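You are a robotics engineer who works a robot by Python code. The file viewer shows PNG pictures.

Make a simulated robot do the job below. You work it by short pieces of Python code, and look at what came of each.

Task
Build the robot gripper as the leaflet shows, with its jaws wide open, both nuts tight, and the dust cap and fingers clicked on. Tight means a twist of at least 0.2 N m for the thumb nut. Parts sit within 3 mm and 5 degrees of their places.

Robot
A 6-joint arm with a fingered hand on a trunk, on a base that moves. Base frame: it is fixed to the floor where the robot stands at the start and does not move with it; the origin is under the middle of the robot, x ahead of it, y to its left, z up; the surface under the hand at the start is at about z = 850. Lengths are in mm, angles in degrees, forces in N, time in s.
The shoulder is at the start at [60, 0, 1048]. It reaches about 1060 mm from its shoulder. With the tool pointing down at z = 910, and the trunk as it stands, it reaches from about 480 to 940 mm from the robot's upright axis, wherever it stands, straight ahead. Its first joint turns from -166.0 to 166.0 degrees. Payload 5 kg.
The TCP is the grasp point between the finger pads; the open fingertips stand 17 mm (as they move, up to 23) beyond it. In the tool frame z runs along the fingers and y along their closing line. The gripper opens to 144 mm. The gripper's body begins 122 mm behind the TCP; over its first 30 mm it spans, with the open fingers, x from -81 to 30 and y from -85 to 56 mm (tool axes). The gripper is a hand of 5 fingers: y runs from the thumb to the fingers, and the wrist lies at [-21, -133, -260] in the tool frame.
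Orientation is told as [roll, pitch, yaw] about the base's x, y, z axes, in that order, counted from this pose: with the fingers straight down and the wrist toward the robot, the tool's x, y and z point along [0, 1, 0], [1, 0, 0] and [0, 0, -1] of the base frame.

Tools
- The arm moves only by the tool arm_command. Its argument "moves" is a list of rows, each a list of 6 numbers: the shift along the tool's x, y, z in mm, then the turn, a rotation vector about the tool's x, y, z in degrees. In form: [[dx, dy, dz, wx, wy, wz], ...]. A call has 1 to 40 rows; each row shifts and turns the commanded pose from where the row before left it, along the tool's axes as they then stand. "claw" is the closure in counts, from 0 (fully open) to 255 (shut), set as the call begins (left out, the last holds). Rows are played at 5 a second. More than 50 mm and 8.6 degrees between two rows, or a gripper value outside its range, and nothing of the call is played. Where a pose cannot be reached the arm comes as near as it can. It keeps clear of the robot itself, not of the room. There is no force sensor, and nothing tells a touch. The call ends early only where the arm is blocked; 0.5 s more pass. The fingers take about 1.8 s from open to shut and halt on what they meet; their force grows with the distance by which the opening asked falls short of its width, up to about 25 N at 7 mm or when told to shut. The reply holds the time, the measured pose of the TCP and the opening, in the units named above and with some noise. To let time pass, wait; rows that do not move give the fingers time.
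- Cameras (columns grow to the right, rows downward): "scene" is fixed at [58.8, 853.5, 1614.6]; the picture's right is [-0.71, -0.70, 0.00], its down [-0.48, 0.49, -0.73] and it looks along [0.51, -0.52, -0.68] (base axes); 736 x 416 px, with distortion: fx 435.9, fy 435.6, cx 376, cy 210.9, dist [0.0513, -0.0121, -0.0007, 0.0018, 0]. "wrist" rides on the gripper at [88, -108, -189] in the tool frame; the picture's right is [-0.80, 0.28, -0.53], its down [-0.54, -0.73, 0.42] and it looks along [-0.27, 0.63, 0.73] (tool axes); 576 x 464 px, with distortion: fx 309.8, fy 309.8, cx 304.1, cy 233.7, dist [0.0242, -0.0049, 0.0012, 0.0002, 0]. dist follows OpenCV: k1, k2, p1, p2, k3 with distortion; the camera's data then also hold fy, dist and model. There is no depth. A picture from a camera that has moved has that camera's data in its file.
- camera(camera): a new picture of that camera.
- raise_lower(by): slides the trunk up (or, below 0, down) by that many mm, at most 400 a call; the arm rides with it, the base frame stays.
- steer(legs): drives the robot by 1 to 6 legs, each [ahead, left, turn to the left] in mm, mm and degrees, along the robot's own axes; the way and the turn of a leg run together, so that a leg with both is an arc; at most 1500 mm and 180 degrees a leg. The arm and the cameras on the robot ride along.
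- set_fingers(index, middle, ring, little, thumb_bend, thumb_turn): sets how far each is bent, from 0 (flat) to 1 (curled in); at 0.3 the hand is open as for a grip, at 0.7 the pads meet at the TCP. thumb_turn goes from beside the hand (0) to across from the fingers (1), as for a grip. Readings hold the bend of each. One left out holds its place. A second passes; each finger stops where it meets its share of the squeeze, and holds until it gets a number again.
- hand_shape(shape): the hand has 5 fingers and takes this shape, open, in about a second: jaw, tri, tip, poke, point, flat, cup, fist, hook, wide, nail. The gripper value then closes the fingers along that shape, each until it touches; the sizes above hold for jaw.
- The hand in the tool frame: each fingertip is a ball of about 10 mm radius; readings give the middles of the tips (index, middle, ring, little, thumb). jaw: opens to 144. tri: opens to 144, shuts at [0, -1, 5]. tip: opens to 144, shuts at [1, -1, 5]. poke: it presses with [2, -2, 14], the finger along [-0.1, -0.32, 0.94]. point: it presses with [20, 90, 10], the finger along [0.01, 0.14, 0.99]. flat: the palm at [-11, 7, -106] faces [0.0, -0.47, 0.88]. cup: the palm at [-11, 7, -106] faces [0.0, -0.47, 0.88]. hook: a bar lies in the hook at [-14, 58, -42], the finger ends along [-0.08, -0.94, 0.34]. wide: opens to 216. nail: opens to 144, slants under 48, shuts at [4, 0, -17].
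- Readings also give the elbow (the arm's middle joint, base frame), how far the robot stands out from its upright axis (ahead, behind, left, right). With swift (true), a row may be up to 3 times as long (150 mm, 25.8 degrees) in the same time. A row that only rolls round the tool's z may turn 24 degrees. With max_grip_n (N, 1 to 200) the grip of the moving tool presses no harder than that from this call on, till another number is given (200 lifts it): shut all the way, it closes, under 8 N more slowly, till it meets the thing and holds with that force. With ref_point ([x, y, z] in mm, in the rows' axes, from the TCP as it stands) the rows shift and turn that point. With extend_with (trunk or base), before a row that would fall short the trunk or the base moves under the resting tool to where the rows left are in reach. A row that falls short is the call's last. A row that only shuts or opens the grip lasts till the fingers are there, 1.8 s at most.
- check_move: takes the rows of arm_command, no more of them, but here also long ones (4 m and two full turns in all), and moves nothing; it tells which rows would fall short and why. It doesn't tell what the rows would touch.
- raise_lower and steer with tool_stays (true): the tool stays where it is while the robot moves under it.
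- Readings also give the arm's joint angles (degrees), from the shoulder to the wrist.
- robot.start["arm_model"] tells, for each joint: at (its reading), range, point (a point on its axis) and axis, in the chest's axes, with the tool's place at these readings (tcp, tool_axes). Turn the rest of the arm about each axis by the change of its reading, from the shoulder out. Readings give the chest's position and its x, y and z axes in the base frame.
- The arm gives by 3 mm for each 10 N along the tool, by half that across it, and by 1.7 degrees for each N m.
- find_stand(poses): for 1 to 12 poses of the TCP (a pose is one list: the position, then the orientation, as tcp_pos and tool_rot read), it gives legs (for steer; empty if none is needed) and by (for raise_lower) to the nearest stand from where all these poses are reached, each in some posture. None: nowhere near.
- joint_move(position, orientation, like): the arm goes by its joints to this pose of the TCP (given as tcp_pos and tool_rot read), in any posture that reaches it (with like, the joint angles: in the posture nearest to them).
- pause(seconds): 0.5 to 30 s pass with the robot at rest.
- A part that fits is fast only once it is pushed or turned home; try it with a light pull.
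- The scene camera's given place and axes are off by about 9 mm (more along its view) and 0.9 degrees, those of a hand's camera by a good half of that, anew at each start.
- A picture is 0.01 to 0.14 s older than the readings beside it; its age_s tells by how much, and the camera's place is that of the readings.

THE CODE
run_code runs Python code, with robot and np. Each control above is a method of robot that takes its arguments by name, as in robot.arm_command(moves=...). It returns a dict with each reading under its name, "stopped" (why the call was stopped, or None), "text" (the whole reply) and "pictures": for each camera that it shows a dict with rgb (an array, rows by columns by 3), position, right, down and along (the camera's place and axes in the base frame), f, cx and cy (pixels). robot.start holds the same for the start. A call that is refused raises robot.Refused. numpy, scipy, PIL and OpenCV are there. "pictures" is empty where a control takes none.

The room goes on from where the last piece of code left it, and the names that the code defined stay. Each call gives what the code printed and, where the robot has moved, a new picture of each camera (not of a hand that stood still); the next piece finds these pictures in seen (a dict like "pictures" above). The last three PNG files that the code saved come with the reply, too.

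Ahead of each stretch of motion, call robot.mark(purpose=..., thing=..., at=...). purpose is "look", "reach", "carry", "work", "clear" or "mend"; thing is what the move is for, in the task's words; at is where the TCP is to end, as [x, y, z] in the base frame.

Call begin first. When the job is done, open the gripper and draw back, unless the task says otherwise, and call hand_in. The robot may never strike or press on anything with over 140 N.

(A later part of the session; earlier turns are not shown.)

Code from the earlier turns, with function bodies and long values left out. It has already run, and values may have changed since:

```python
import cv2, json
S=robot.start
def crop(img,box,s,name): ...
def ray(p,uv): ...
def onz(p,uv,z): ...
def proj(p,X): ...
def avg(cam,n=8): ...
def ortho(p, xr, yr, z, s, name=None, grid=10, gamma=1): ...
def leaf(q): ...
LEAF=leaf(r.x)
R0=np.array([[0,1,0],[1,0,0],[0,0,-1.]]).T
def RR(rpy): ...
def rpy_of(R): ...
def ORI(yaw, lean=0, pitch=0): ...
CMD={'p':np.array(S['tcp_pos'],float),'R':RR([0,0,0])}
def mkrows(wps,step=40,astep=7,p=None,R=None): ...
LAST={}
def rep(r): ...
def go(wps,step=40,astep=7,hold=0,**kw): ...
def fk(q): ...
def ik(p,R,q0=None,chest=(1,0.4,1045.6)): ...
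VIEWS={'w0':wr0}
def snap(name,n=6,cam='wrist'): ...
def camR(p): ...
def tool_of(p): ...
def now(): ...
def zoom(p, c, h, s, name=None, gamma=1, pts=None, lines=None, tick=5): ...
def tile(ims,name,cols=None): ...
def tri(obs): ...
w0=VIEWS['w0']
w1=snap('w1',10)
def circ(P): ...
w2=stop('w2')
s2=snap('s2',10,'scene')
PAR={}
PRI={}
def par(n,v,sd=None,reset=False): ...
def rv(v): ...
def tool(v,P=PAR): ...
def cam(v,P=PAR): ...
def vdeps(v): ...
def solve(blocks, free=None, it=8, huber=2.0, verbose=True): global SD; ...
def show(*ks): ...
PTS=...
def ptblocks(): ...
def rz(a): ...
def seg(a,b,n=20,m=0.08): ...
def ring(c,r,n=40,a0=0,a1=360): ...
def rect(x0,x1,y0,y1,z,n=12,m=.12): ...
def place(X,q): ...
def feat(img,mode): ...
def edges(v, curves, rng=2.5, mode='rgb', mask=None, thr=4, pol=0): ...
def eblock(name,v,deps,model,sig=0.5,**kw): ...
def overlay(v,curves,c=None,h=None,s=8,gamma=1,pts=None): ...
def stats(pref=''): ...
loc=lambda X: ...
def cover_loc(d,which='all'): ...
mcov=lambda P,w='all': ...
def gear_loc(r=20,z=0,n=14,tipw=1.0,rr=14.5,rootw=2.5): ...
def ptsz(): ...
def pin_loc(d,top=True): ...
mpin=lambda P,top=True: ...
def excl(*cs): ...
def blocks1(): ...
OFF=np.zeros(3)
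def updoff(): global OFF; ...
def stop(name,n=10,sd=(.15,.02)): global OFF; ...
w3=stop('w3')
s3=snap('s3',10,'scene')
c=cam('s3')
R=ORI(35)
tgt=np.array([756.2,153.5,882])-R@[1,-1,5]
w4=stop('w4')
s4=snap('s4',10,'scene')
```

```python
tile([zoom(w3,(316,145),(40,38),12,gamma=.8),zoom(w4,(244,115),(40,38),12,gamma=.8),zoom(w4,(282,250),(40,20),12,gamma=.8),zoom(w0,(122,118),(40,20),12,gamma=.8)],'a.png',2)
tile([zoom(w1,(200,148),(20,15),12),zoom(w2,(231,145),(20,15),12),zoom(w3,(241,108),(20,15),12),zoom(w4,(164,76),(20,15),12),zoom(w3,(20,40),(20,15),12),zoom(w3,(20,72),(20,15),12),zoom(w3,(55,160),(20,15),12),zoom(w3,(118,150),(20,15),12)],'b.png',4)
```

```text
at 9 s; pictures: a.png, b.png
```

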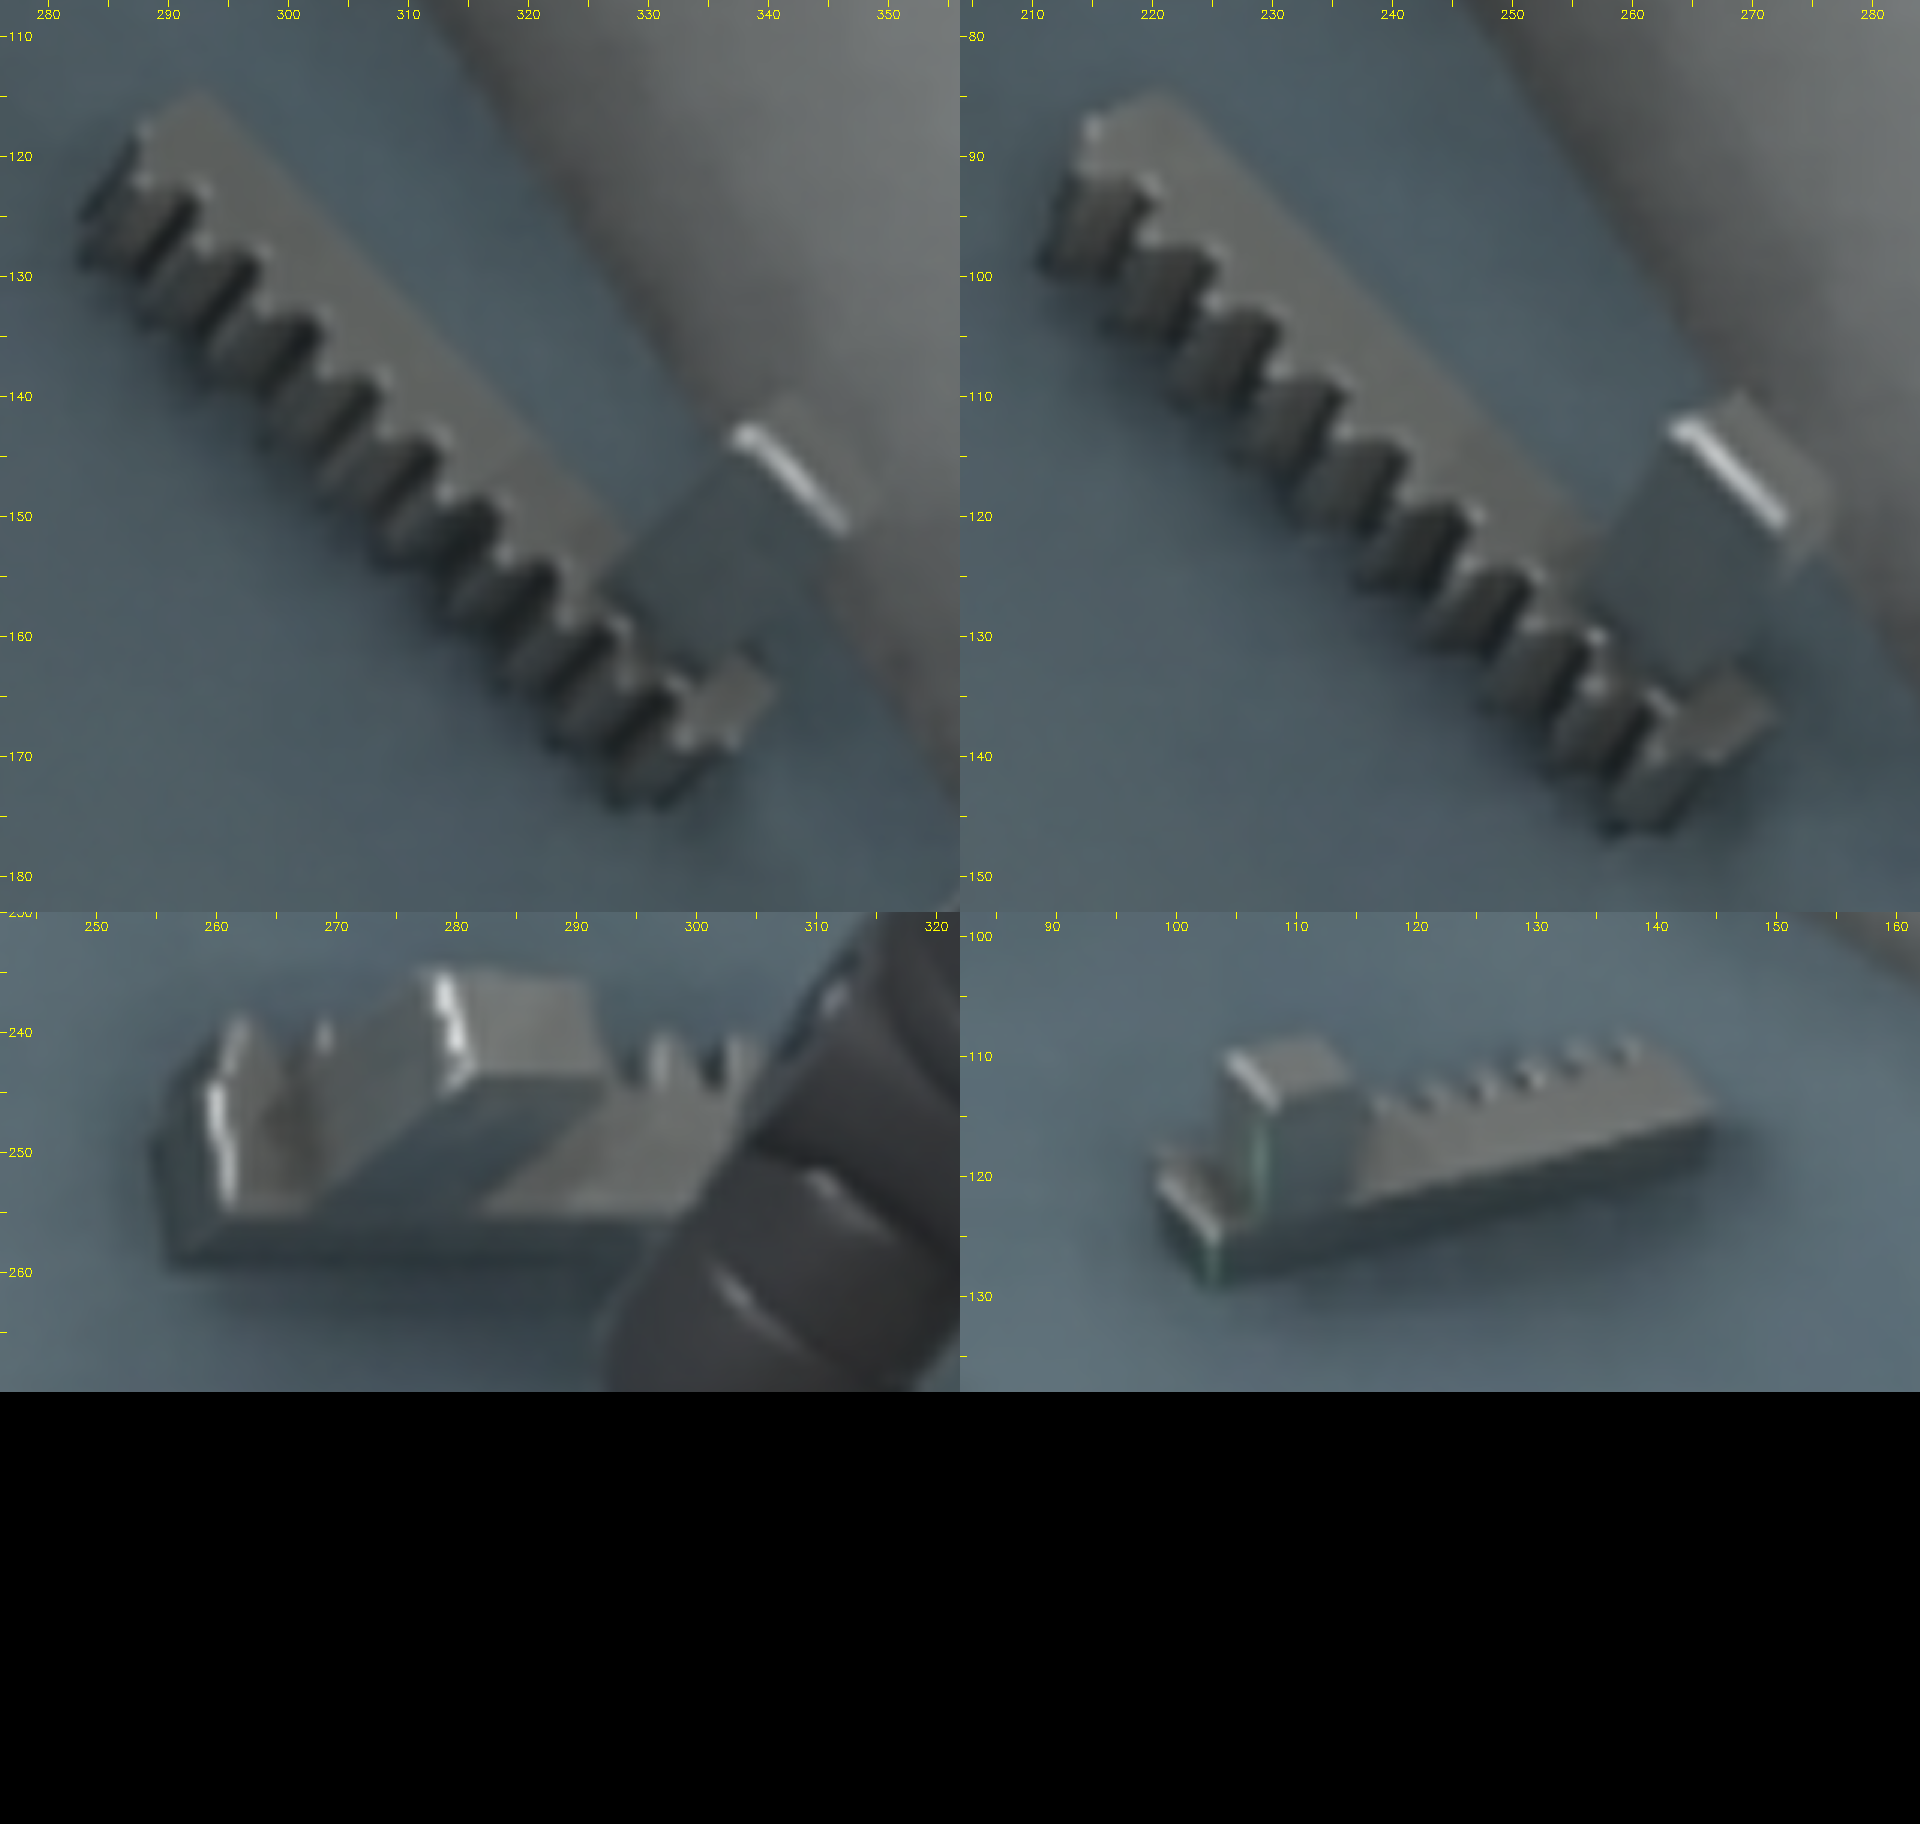

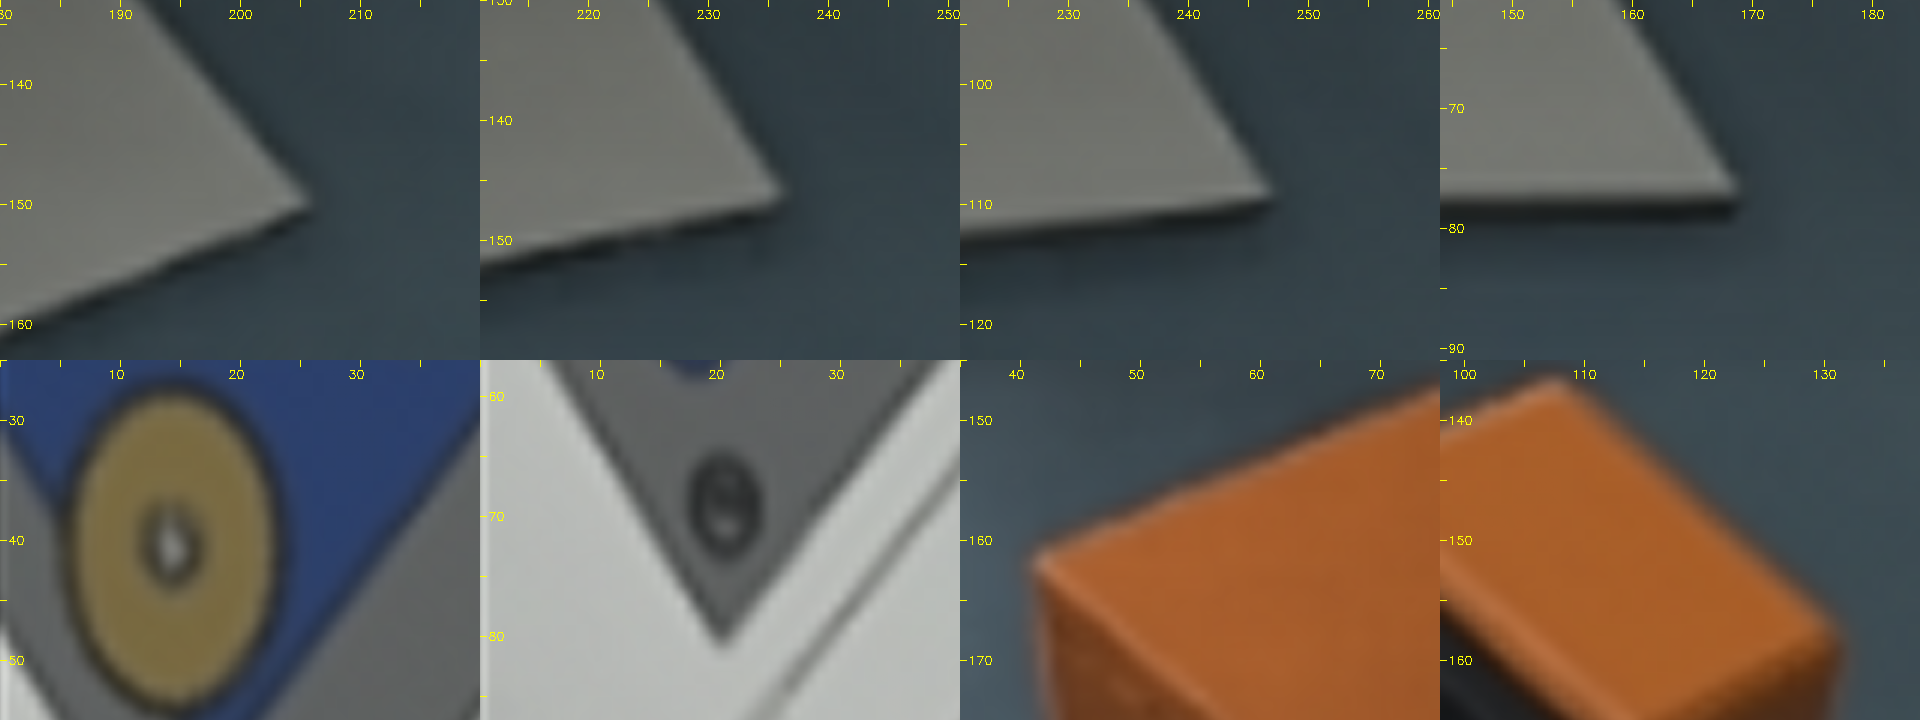

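```python
PTS['stand']={'w1':(206.3,150.0),'w2':(236.8,146.4),'w3':(247.5,109.2),'w4':(169.4,77.3)}
for k,uv in dict(l2=(14.3,40.7),l4=(20.2,81.3),l6=(20.4,69.2),f1=(40.6,161.8),f3=(107.8,136.2),f4=(132,158),r2c=(292.5,114),r2p=(343.5,145.7)).items(): PTS[k]['w3']=uv
PTS['r2c']['w4']=(220.6,84.2); PTS['r2p']['w4']=(270,115.8)
PTS['r1p']={'w0':(109.6,111.2),'w4':(285.5,239.3)}; PTS['r1a']={'w0':(103.2,125.2),'w4':(260.8,255.4)}
PAR['pin'][:2]=[753.5,154.5]
def mp(P,k,top=True): return [place(X,P[k]) for X in pin_loc(P['pind'],top)]
def blocks1():
    B=ptblocks()
    for v in('w0','w1','w2','w3','w4'):
        B.append(eblock('cov',v,['cov','covd'],lambda P:mcov(P,'plate'),mode='blue',rng=2,sig=.7))
        if v in('w1','w2','w3'): B.append(eblock('boss',v,['cov','covd'],lambda P:mcov(P,'boss'),mode='rgb',rng=1.5,sig=.9))
    B.append(eblock('cov','s0',['cov','covd'],lambda P:mcov(P,'plate')[:4],mode='blue',rng=1.5,sig=1.0))
    for v,m in(('w0',excl((58,133,9))),('w1',excl((253,277,7))),('w2',excl((284,343,25),(273,323,9)))):
        B.append(eblock('pin',v,['pin0','pind'],lambda P:mp(P,'pin0',False),mode='yel',rng=1.2,mask=m,sig=.8,thr=3))
    for v,uv in PTS['shaft'].items(): B.append(('sh',['pin0','pind']+vdeps(v),lambda P,v=v,uv=uv:(proj(cam(v,P),P['pin0'][:3]+[0,0,P['pind'][3]])-uv)/.3))
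    return B
def blockpin():
    B=[eblock('pin','w4',['pin','pind'],lambda P:mp(P,'pin',False),mode='yel',rng=1.5,mask=excl((284,343,25),(281,309,10)),sig=.8,thr=3)]
    B.append(('sh',['pin','pind']+vdeps('w4'),lambda P:(proj(cam('w4',P),P['pin'][:3]+[0,0,P['pind'][3]])-(281.6,309.2))/.3))
    B.append(('z',['pin','pin0'],lambda P:(P['pin'][2:3]-P['pin0'][2])/.05)); return B
for i in range(3):
    B=blocks1()+blockpin(); solve(B,it=5)
stats(); show('mount','scene','pin0','pin','pind','cov','covd','p_f5','p_stand','p_r2c','p_r2p','p_r1p','p_r1a','d_w0','d_w1','d_w2','d_w3','d_w4')
print({b[0]:(b[2](PAR)*.7).round(1).tolist() for b in B if b[0].startswith('tip')})
print({b[0]:(b[2](PAR)*.3).round(1).tolist() for b in B if len(b[2](PAR))==2 and abs(b[2](PAR)).max()>1.6})
```

```text
cost 320.1
cost 279.7
cost 283.2
{'cov@w0': (65, 0.04), 'cov@w1': (393, 0.08), 'boss@w1': (190, 0.14), 'cov@w2': (182, 0.07), 'boss@w2': (132, 0.13), 'cov@s0': (107, 0.17), 'pin@w0': (61, 0.35), 'pin@w1': (89, 0.2), 'pin@w2': (88, 0.21), 'cov@w3': (177, 0.09), 'boss@w3': (113, 0.14), 'cov@w4': (66, 0.09), 'pin@w4': (89, 0.14)}
mount [-4.21  3.06  2.16  0.29 -0.52  0.27] +- [0.79 0.83 1.06 0.07 0.07 0.07]
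scene [  5.57 -15.76   2.78   0.03  -0.05  -0.2 ] +- [4.37 4.12 4.54 0.24 0.27 0.2 ]
pin0 [703.97 221.4  865.86   1.95] +- [1.07 0.31 1.27 0.27]
pin [753.83 153.45 865.86   2.63] +- [1.15 0.33 1.27 0.38]
pind [19.94  1.46  2.07 21.86  5.  ] +- [0.05 0.11 0.1  0.33 1.  ]
cov [555.66 231.5  859.64  11.63] +- [0.98 0.32 1.21 0.08]
covd [62.85 48.91 45.84 39.79  3.07 20.04 49.57 20.92 31.85 17.73 14.08 10.48  6.36  6.36] +- [0.08 0.07 0.08 0.09 0.04 0.07 0.09 0.07 0.07 0.05 0.05 0.57 0.04 0.71]
p_f5 [618.66 324.82 852.63] +- [1.12 0.89 2.9 ]
p_stand [784.64 410.3  859.79] +- [1.29 0.86 1.49]
p_r2c [835.47 396.15 866.52] +- [1.56 0.95 1.52]
p_r2p [852.39 333.23 890.93] +- [1.58 0.68 1.45]
p_r1p [789.16 203.25 889.52] +- [1.87 0.62 2.19]
p_r1a [774.1  202.48 866.59] +- [1.85 0.63 2.5 ]
d_w0 [-0.12 -0.02 -0.09 -0.01  0.02  0.01] +- [0.15 0.15 0.15 0.02 0.02 0.02]
d_w1 [ 0.36  0.12  0.49  0.02 -0.02 -0.  ] +- [0.13 0.11 0.13 0.02 0.02 0.02]
d_w2 [-0.48 -0.36 -0.44 -0.02  0.01  0.02] +- [0.09 0.1  0.11 0.02 0.02 0.02]
d_w3 [ 0.08 -0.03 -0.25 -0.    0.   -0.01] +- [0.1  0.1  0.12 0.02 0.02 0.02]
d_w4 [ 0.16  0.3   0.29  0.02 -0.   -0.02] +- [0.12 0.12 0.14 0.02 0.02 0.02]
{'tip@w1': [-1.0, -0.9], 'tip@w2': [1.0, 0.4], 'tip@w0': [0.4, -0.1]}
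{'r2c@w2': [-0.2, 0.8], 'r2c@w4': [1.1, -0.8], 'r2p@w1': [0.3, -0.6], 'r2p@w2': [-0.1, 0.5], 'r2p@w4': [0.7, -1.5], 'stand@w4': [0.0, -2.0], 'sh': [0.1, 0.8]}
at 9 s; pictures: none, as the robot has not moved
```

```python
WV=['w0','w1','w2','w3','w4']
for sdp,sdr in((1.0,.03),(1.0,.15)):
    for v in WV: PRI['d_'+v]=(np.zeros(6),np.array([sdp]*3+[sdr]*3))
    for i in range(2): B=blocks1()+blockpin(); solve(B,it=5)
    show('mount','scene','pin0','pin','cov','p_stand',*['d_'+v for v in WV])
for v in WV: print(v,(np.array(VIEWS[v]['read']['tcp_pos'])-VIEWS[v]['t']).round(2), VIEWS[v]['age_s'])
print({b[0]:(b[2](PAR)*.7).round(1).tolist() for b in B if b[0].startswith('tip')})
print({b[0]:(b[2](PAR)*.3).round(1).tolist() for b in B if len(b[2](PAR))==2 and abs(b[2](PAR)).max()>1.6})
```

```text
cost 170.4
cost 169.8
mount [-5.29  3.82  2.45  0.32 -0.32  0.26] +- [1.08 1.36 1.67 0.15 0.1  0.17]
scene [ 5.23 -8.82  6.16 -0.06  0.08 -0.27] +- [4.74 4.72 5.07 0.25 0.28 0.24]
pin0 [705.3  222.03 863.73   2.05] +- [1.77 0.58 2.1  0.31]
pin [756.41 153.5  863.73   2.58] +- [1.91 0.59 2.1  0.4 ]
cov [556.27 232.17 857.44  11.66] +- [1.57 0.75 2.15 0.18]
p_stand [787.59 412.81 856.34] +- [2.04 1.21 2.26]
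d_w0 [-0.61 -1.14 -0.6  -0.01  0.01  0.01] +- [0.89 0.84 0.85 0.03 0.03 0.03]
d_w1 [ 0.27  0.36  1.08  0.   -0.01  0.02] +- [0.53 0.5  0.57 0.03 0.03 0.02]
d_w2 [-0.35  0.1  -1.   -0.01  0.01  0.01] +- [0.52 0.51 0.51 0.03 0.03 0.02]
d_w3 [ 0.12  0.5  -1.15  0.01  0.   -0.02] +- [0.53 0.52 0.54 0.03 0.03 0.02]
d_w4 [ 0.51  0.29  1.63  0.01 -0.   -0.01] +- [0.53 0.55 0.55 0.03 0.03 0.03]
cost 161.1
cost 161.5
mount [-4.96  3.55  1.68  0.36 -0.27  0.32] +- [1.14 1.39 1.74 0.17 0.13 0.19]
scene [ 6.11 -7.04  7.27 -0.11  0.15 -0.35] +- [4.84 4.9  5.12 0.26 0.28 0.25]
pin0 [704.55 222.1  864.46   2.  ] +- [1.82 0.6  2.14 0.33]
pin [755.19 153.48 864.46   2.45] +- [1.98 0.61 2.14 0.41]
cov [555.57 232.39 858.32  11.59] +- [1.61 0.82 2.21 0.2 ]
p_stand [787.26 412.89 856.72] +- [2.18 1.41 2.47]
d_w0 [-0.32 -0.92 -0.09 -0.11  0.07  0.04] +- [0.9  0.87 0.92 0.12 0.13 0.09]
d_w1 [ 0.19  0.2   1.05  0.04 -0.07  0.02] +- [0.55 0.55 0.6  0.1  0.1  0.08]
d_w2 [-0.27  0.18 -0.95 -0.07  0.09  0.  ] +- [0.53 0.52 0.53 0.09 0.1  0.08]
d_w3 [ 0.05  0.48 -1.22  0.04  0.04 -0.04] +- [0.54 0.53 0.57 0.1  0.1  0.08]
d_w4 [ 0.28  0.15  1.15  0.1  -0.03 -0.05] +- [0.56 0.56 0.63 0.12 0.14 0.09]
w0 [-1.5  0.8 -0.7] 0.043
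w1 [-1.02  0.55  2.95] 0.031
w2 [-2.79  1.4   0.06] 0.047
w3 [-1.93 -0.21 -1.56] 0.042
w4 [-0.97  1.17  2.08] 0.017
{'tip@w1': [-1.1, -0.8], 'tip@w2': [0.9, 0.5], 'tip@w0': [0.5, -0.2]}
{'sh': [0.2, 0.7]}
at 9 s; pictures: none, as the robot has not moved
```

```python
w0['cmd']=(np.array(S['tcp_pos']),R0); w1['cmd']=(np.array([640,190,1030.]),ORI(25))
BIAS=np.array([0.8,-0.3,0])
def setpose(v):
    p=VIEWS[v]; tc,R=tool_of(p); p['tcam']=tc; p['t']=(tc+np.array(p['read']['tcp_pos'])+p['cmd'][0])/3+BIAS; p['Rt']=R
    par('d_'+v,[0]*6,[.8]*3+[.06]*3,reset=True)
for v in WV: setpose(v)
for i in range(2): B=blocks1()+blockpin(); solve(B,it=5)
show('mount','scene','pin0','pin','cov','p_stand',*['d_'+v for v in WV])
def stop(name,n=10):
    p=snap(name,n); p['read']=LAST['r']; p['cmd']=(CMD['p'].copy(),CMD['R'].copy()); setpose(name); R=p['Rt']
    print(name,'t',p['t'].round(2),rpy_of(R).round(2),'read-cmd',(np.array(LAST['r']['tcp_pos'])-CMD['p']).round(1),'cam-cmd',(p['tcam']-CMD['p']).round(1),'tips',LAST['r']['fingertips'][0],LAST['r']['fingertips'][4])
    return p
def off(v): return tool(v)[0]-VIEWS[v]['cmd'][0]
print([off(v).round(1) for v in WV])
R=ORI(35); tgt=np.array([*PAR['pin'][:2],PAR['pin'][2]+14.5])-R@[1.5,-1,5]; print(tgt)
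robot.mark(purpose='reach',thing='pinion',at=[float(x) for x in tgt.round()])
o=(off('w4')+off('w3'))/2
r=go([(tgt-o,R,14)],hold=1)
w5=stop('w5')
tile([overlay('w5',mp(PAR,'pin'),c=(290,300),h=(60,55),s=8)],'a.png')
```

```text
cost 184.8
cost 167.0
mount [-5.3   4.28  2.26  0.39 -0.27  0.33] +- [1.06 1.3  1.63 0.15 0.1  0.16]
scene [ 6.45 -7.57  7.31 -0.07  0.15 -0.33] +- [4.69 4.71 5.   0.25 0.28 0.23]
pin0 [705.46 222.14 863.61   1.98] +- [1.71 0.51 2.03 0.31]
pin [756.37 153.51 863.61   2.51] +- [1.85 0.52 2.03 0.39]
cov [556.32 232.45 857.69  11.59] +- [1.5  0.68 2.07 0.17]
p_stand [788.   412.92 856.15] +- [1.97 1.19 2.21]
d_w0 [-0.18 -0.98 -0.28 -0.04  0.01  0.02] +- [0.74 0.71 0.72 0.06 0.06 0.05]
d_w1 [-0.53  0.67 -0.09  0.02 -0.03  0.03] +- [0.46 0.43 0.49 0.05 0.05 0.04]
d_w2 [ 0.24 -0.16 -0.58 -0.04  0.04  0.01] +- [0.43 0.42 0.43 0.05 0.05 0.04]
d_w3 [ 0.62  0.25  0.01  0.02  0.01 -0.03] +- [0.44 0.43 0.46 0.05 0.05 0.04]
d_w4 [-0.2   0.28  0.91  0.03 -0.01 -0.02] +- [0.45 0.46 0.49 0.06 0.06 0.05]
[array([ 1.1, -1.5, -0. ]), array([-1. ,  0.8,  0.1]), array([ 0.8, -0.3,  0. ]), array([ 2.1, -1.3,  0.6]), array([-0.1,  0.7,  1.7])]
[758.04993692 152.85548963 883.11052872]
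t 10.7 stop None tcp [756.4, 154.1, 881.9] [0.0, 0.0, 35.0] cmd [757.  153.1 882. ] [ 0.  0. 35.] w 41.2 J [-5.6, 33.6, 0.0, 87.1, 26.0, 35.8, -64.5]
w5 t [757.88 153.21 881.97] [-0.04  0.12 34.98] read-cmd [-0.6  1.  -0.1] cam-cmd [0.8 0.1 0.1] tips [0.0, 28.4, 5.5] [-0.6, -30.9, 4.0]
at 11 s; pictures: scene, wrist, a.png
```

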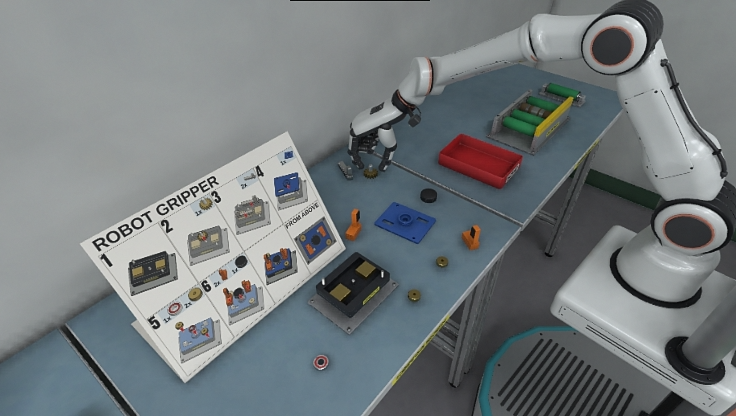

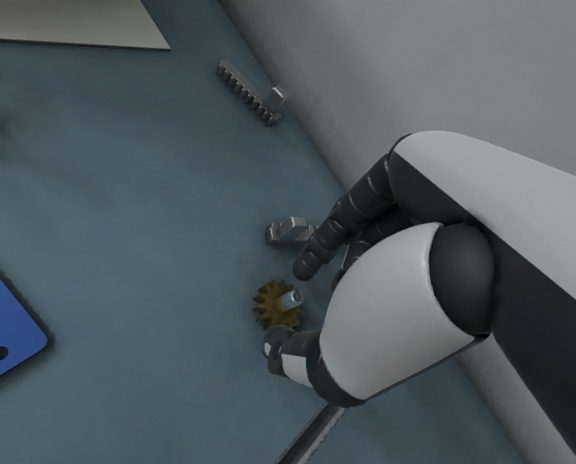

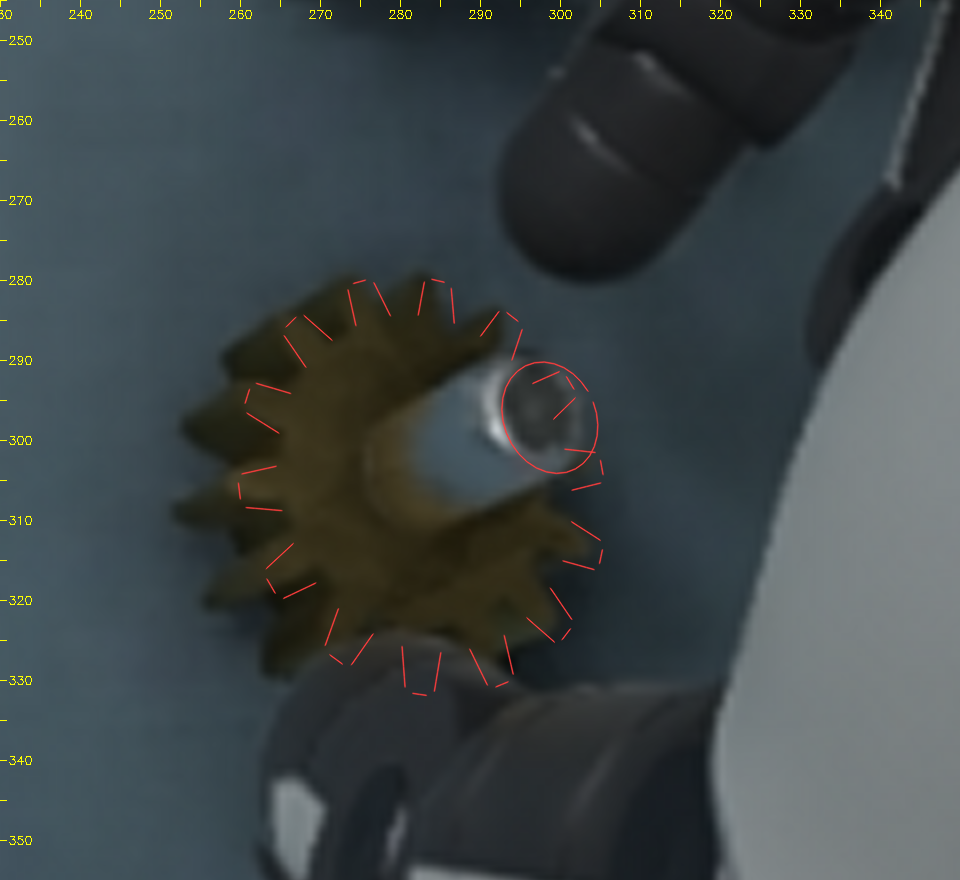

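```python
def bw5():
    B=[eblock('pin','w5',['pin','pind'],lambda P:mp(P,'pin',False),mode='yel',rng=2.5 if i==0 else 1.2,mask=excl((282,345,23),(294,297,11)),sig=.8,thr=2)]
    B.append(('sh',['pin','pind']+vdeps('w5'),lambda P:(proj(cam('w5',P),P['pin'][:3]+[0,0,P['pind'][3]])-(296.3,295.8))/.3))
    B.append(eblock('cov','w5',['cov','covd'],lambda P:mcov(P,'plate'),mode='blue',rng=3,sig=.7)); return B
def corner(v,uv,w=4):
    g=cv2.cvtColor(VIEWS[v]['rgb'],cv2.COLOR_RGB2GRAY).astype(np.float32)
    return cv2.cornerSubPix(g,np.float32([[uv]]),(w,w),(-1,-1),(3,40,.001)).ravel()
print(proj(cam('w5'),PAR['p_stand']),corner('w5',(170,49)),corner('w4',(169,77)),corner('w3',(247,109)))
for i in range(3): B=blocks1()+blockpin()+bw5(); solve(B,it=5)
show('mount','pin','d_w4','d_w5')
t,R=tool('w5'); print('gear top centre in tool',R.T@(PAR['pin'][:3]-t))
c=cam('w5'); d=ray(c,(303.9,268.3))[0]; o=R.T@(c['position']-t); d=R.T@d; print('index ball at z=5.5',o+d*(5.5-o[2])/d[2])
```

```text
[172.84076294  48.86269272] [170.34541  48.53208] [168.80748  77.2021 ] [246.82195 109.32481]
cost 249.2
cost 192.5
cost 195.3
mount [-5.58  4.31  2.42  0.38 -0.25  0.29] +- [1.04 1.26 1.59 0.14 0.1  0.15]
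pin [756.63 153.86 863.29   2.82] +- [1.74 0.47 1.89 0.25]
d_w4 [-0.24  0.59  0.79  0.02 -0.01  0.01] +- [0.39 0.4  0.42 0.06 0.06 0.04]
d_w5 [ 0.59 -0.94  0.54  0.01  0.01 -0.04] +- [0.41 0.41 0.46 0.06 0.06 0.05]
gear top centre in tool [ 2.36532822 -0.55769707 19.22392066]
index ball at z=5.5 [ 0.75794578 28.51483888  5.5       ]
at 11 s; pictures: none, as the robot has not moved
```

```python
r=robot.arm_command(moves=[[0]*6],claw=255,max_grip_n=15); rep(r)
w6=stop('w6')
robot.mark(purpose='carry',thing='pinion',at=[490,475,895])
r=go([(CMD['p']+[0,0,16],None,8),(CMD['p']+[-10,8,70],None,30)])
w7=stop('w7'); s7=snap('s7',6,'scene')
tile([overlay('w6',mp(PAR,'pin'),c=(290,300),h=(50,45),s=8,gamma=.7),zoom(w7,(290,300),(50,45),8,gamma=.7)],'a.png')
```

```text
t 13.2 stop None tcp [756.3, 154.2, 881.8] [0.0, 0.0, 35.0] cmd [757.  153.1 882. ] [ 0.  0. 35.] w 8.6 J [-5.6, 33.6, 0.0, 87.1, 26.0, 35.7, -64.5]
w6 t [757.84 153.27 881.89] [-0.07  0.11 34.99] read-cmd [-0.7  1.1 -0.2] cam-cmd [ 0.8  0.2 -0.1] tips [1.4, 13.1, 5.9] [0.3, -13.3, 5.0]
t 14.5 stop None tcp [744.0, 162.1, 955.8] [-0.1, -0.1, 35.0] cmd [747.  161.1 952. ] [ 0.  0. 35.] w 8.5 J [-6.7, 27.3, 0.0, 86.1, 17.7, 42.2, -57.9]
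w7 t [746.67 161.07 954.36] [-0.12 -0.01 34.84] read-cmd [-3.   1.   3.8] cam-cmd [-0.5 -0.3  3.4] tips [1.4, 13.1, 5.9] [0.3, -13.3, 5.0]
at 14 s; pictures: scene, wrist, a.png
```

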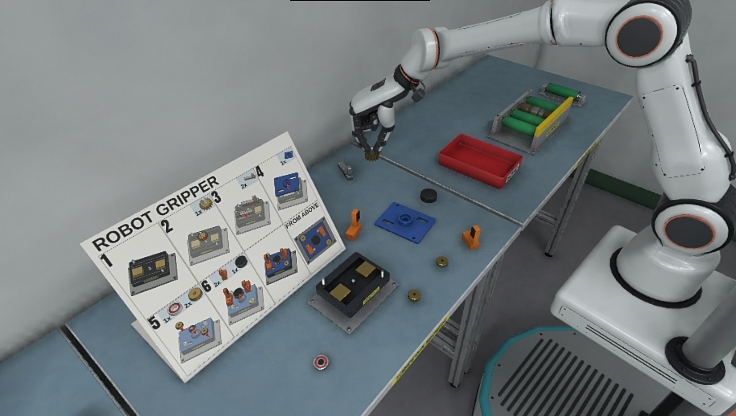

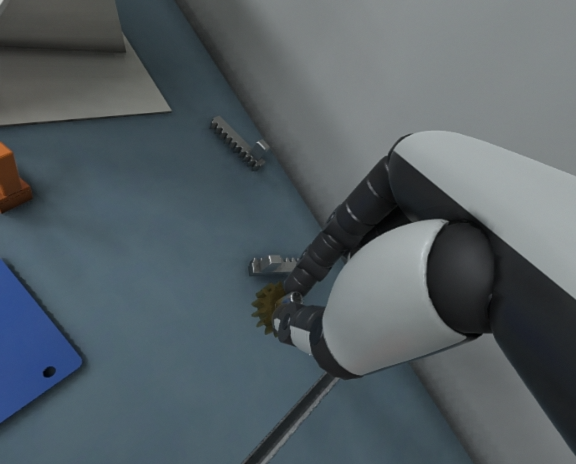

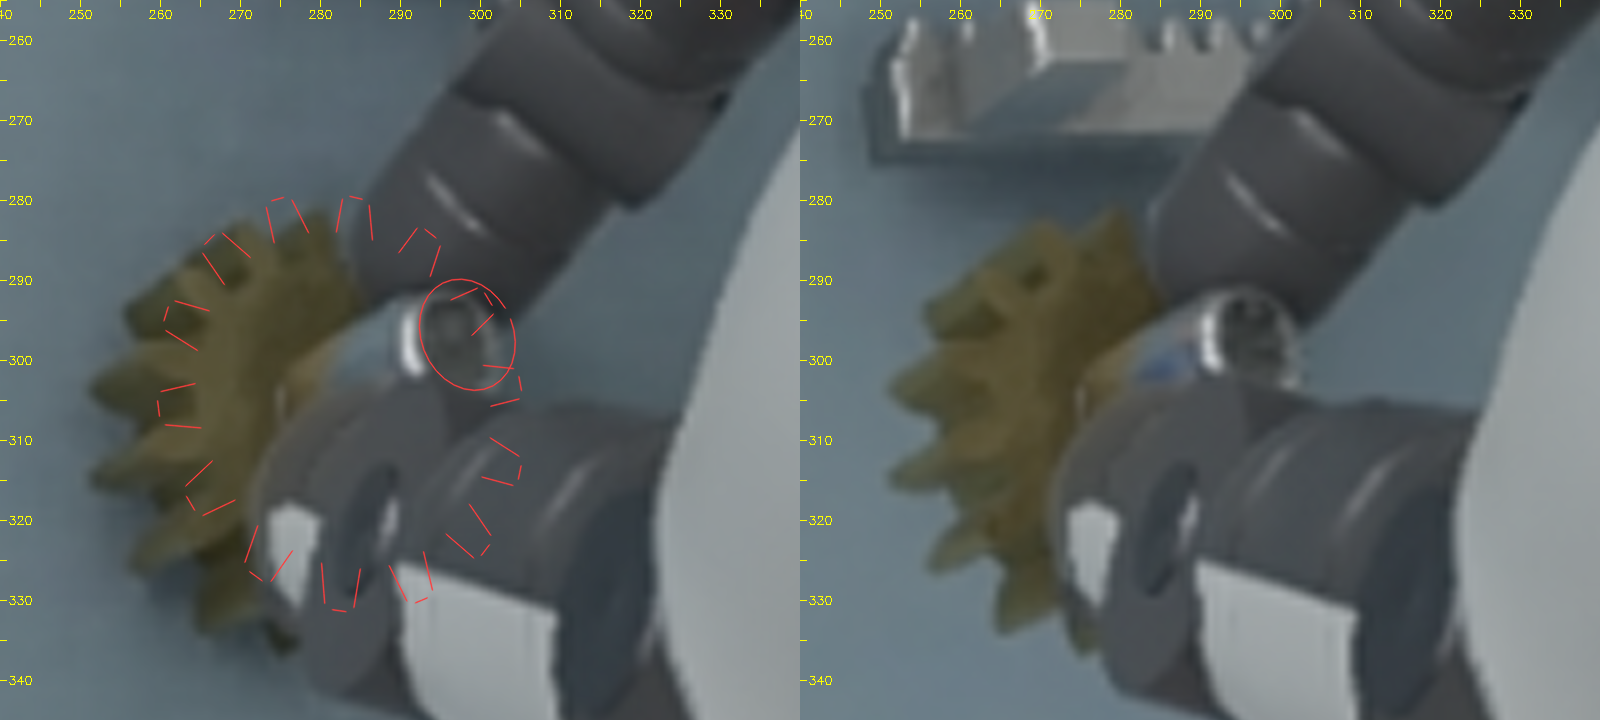

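```python
r=go([((690,235,985),ORI(35)),((535,425,985),ORI(35))],step=45,hold=1)
w8=stop('w8')
crop(w8['rgb'],(0,0,576,464),3,'a.png')
```

```text
t 16.9 stop None tcp [534.9, 425.1, 986.0] [0.2, 0.2, 35.2] cmd [535. 425. 985.] [ 0.  0. 35.] w 8.5 J [-41.0, 12.1, 0.0, 102.9, -15.4, 32.9, 2.4]
w8 t [536.3  424.   985.65] [-0.03  0.05 35.25] read-cmd [-0.1  0.1  1. ] cam-cmd [ 1.6 -2.2  0.9] tips [1.4, 13.1, 5.9] [0.3, -13.3, 5.0]
at 17 s; pictures: scene, wrist, a.png
```

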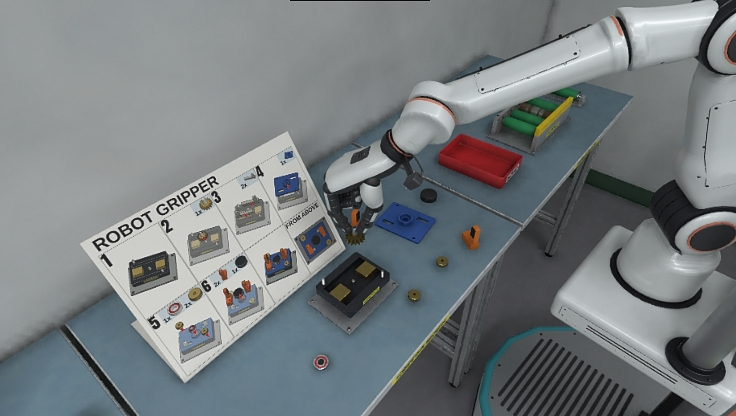

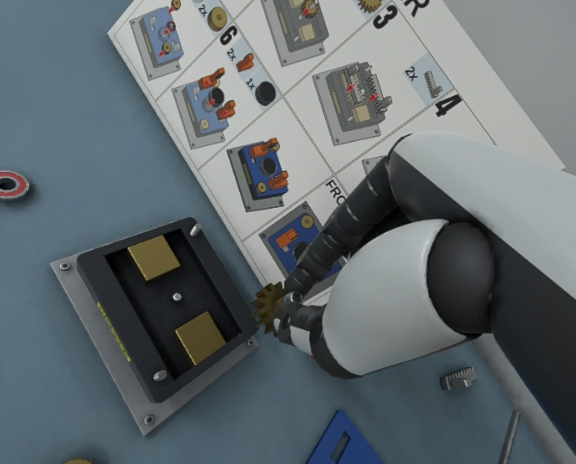

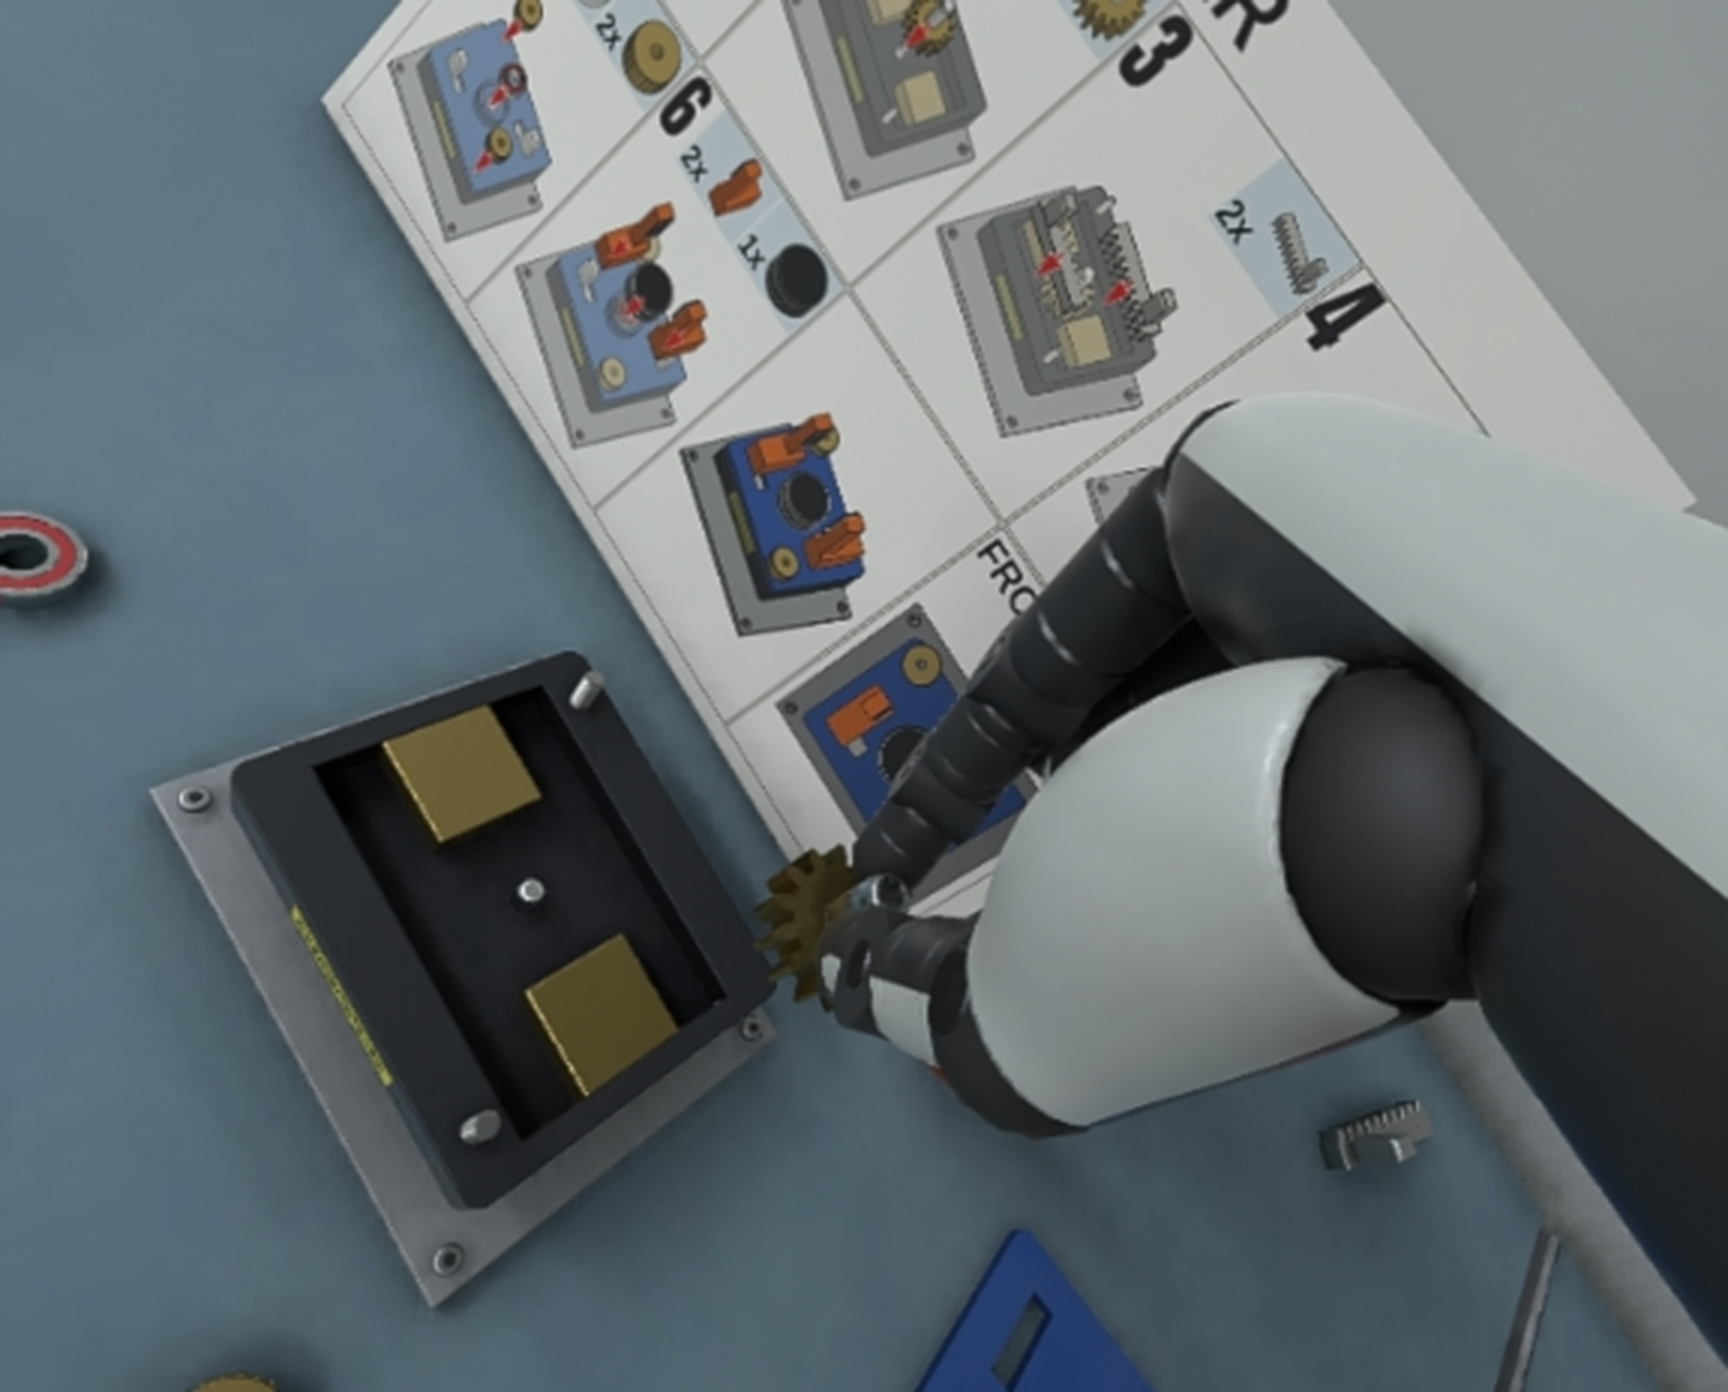

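```python
tile([zoom(w8,(155,326),(112,114),8,gamma=.6)],'a.png')
def leafrect(v,u0,u1,h0,h1,s):
    c=cam(v); TL,TR,BR,BL=LEAF; ex=(BR-BL)/np.linalg.norm(BR-BL); ey=(TL-BL)/np.linalg.norm(TL-BL)
    U,Hh=np.meshgrid(np.arange(u0,u1,1/s),np.arange(h1,h0,-1/s)); X=BL+U[...,None]*ex+Hh[...,None]*ey
    uv=proj(c,X.reshape(-1,3)).reshape(*U.shape,2).astype(np.float32); return cv2.remap(c['rgb'],uv[...,0],uv[...,1],cv2.INTER_CUBIC)
tile([leafrect('w8',0,420,0,280,4.5)],'b.png')
```

```text
at 17 s; pictures: a.png, b.png
```

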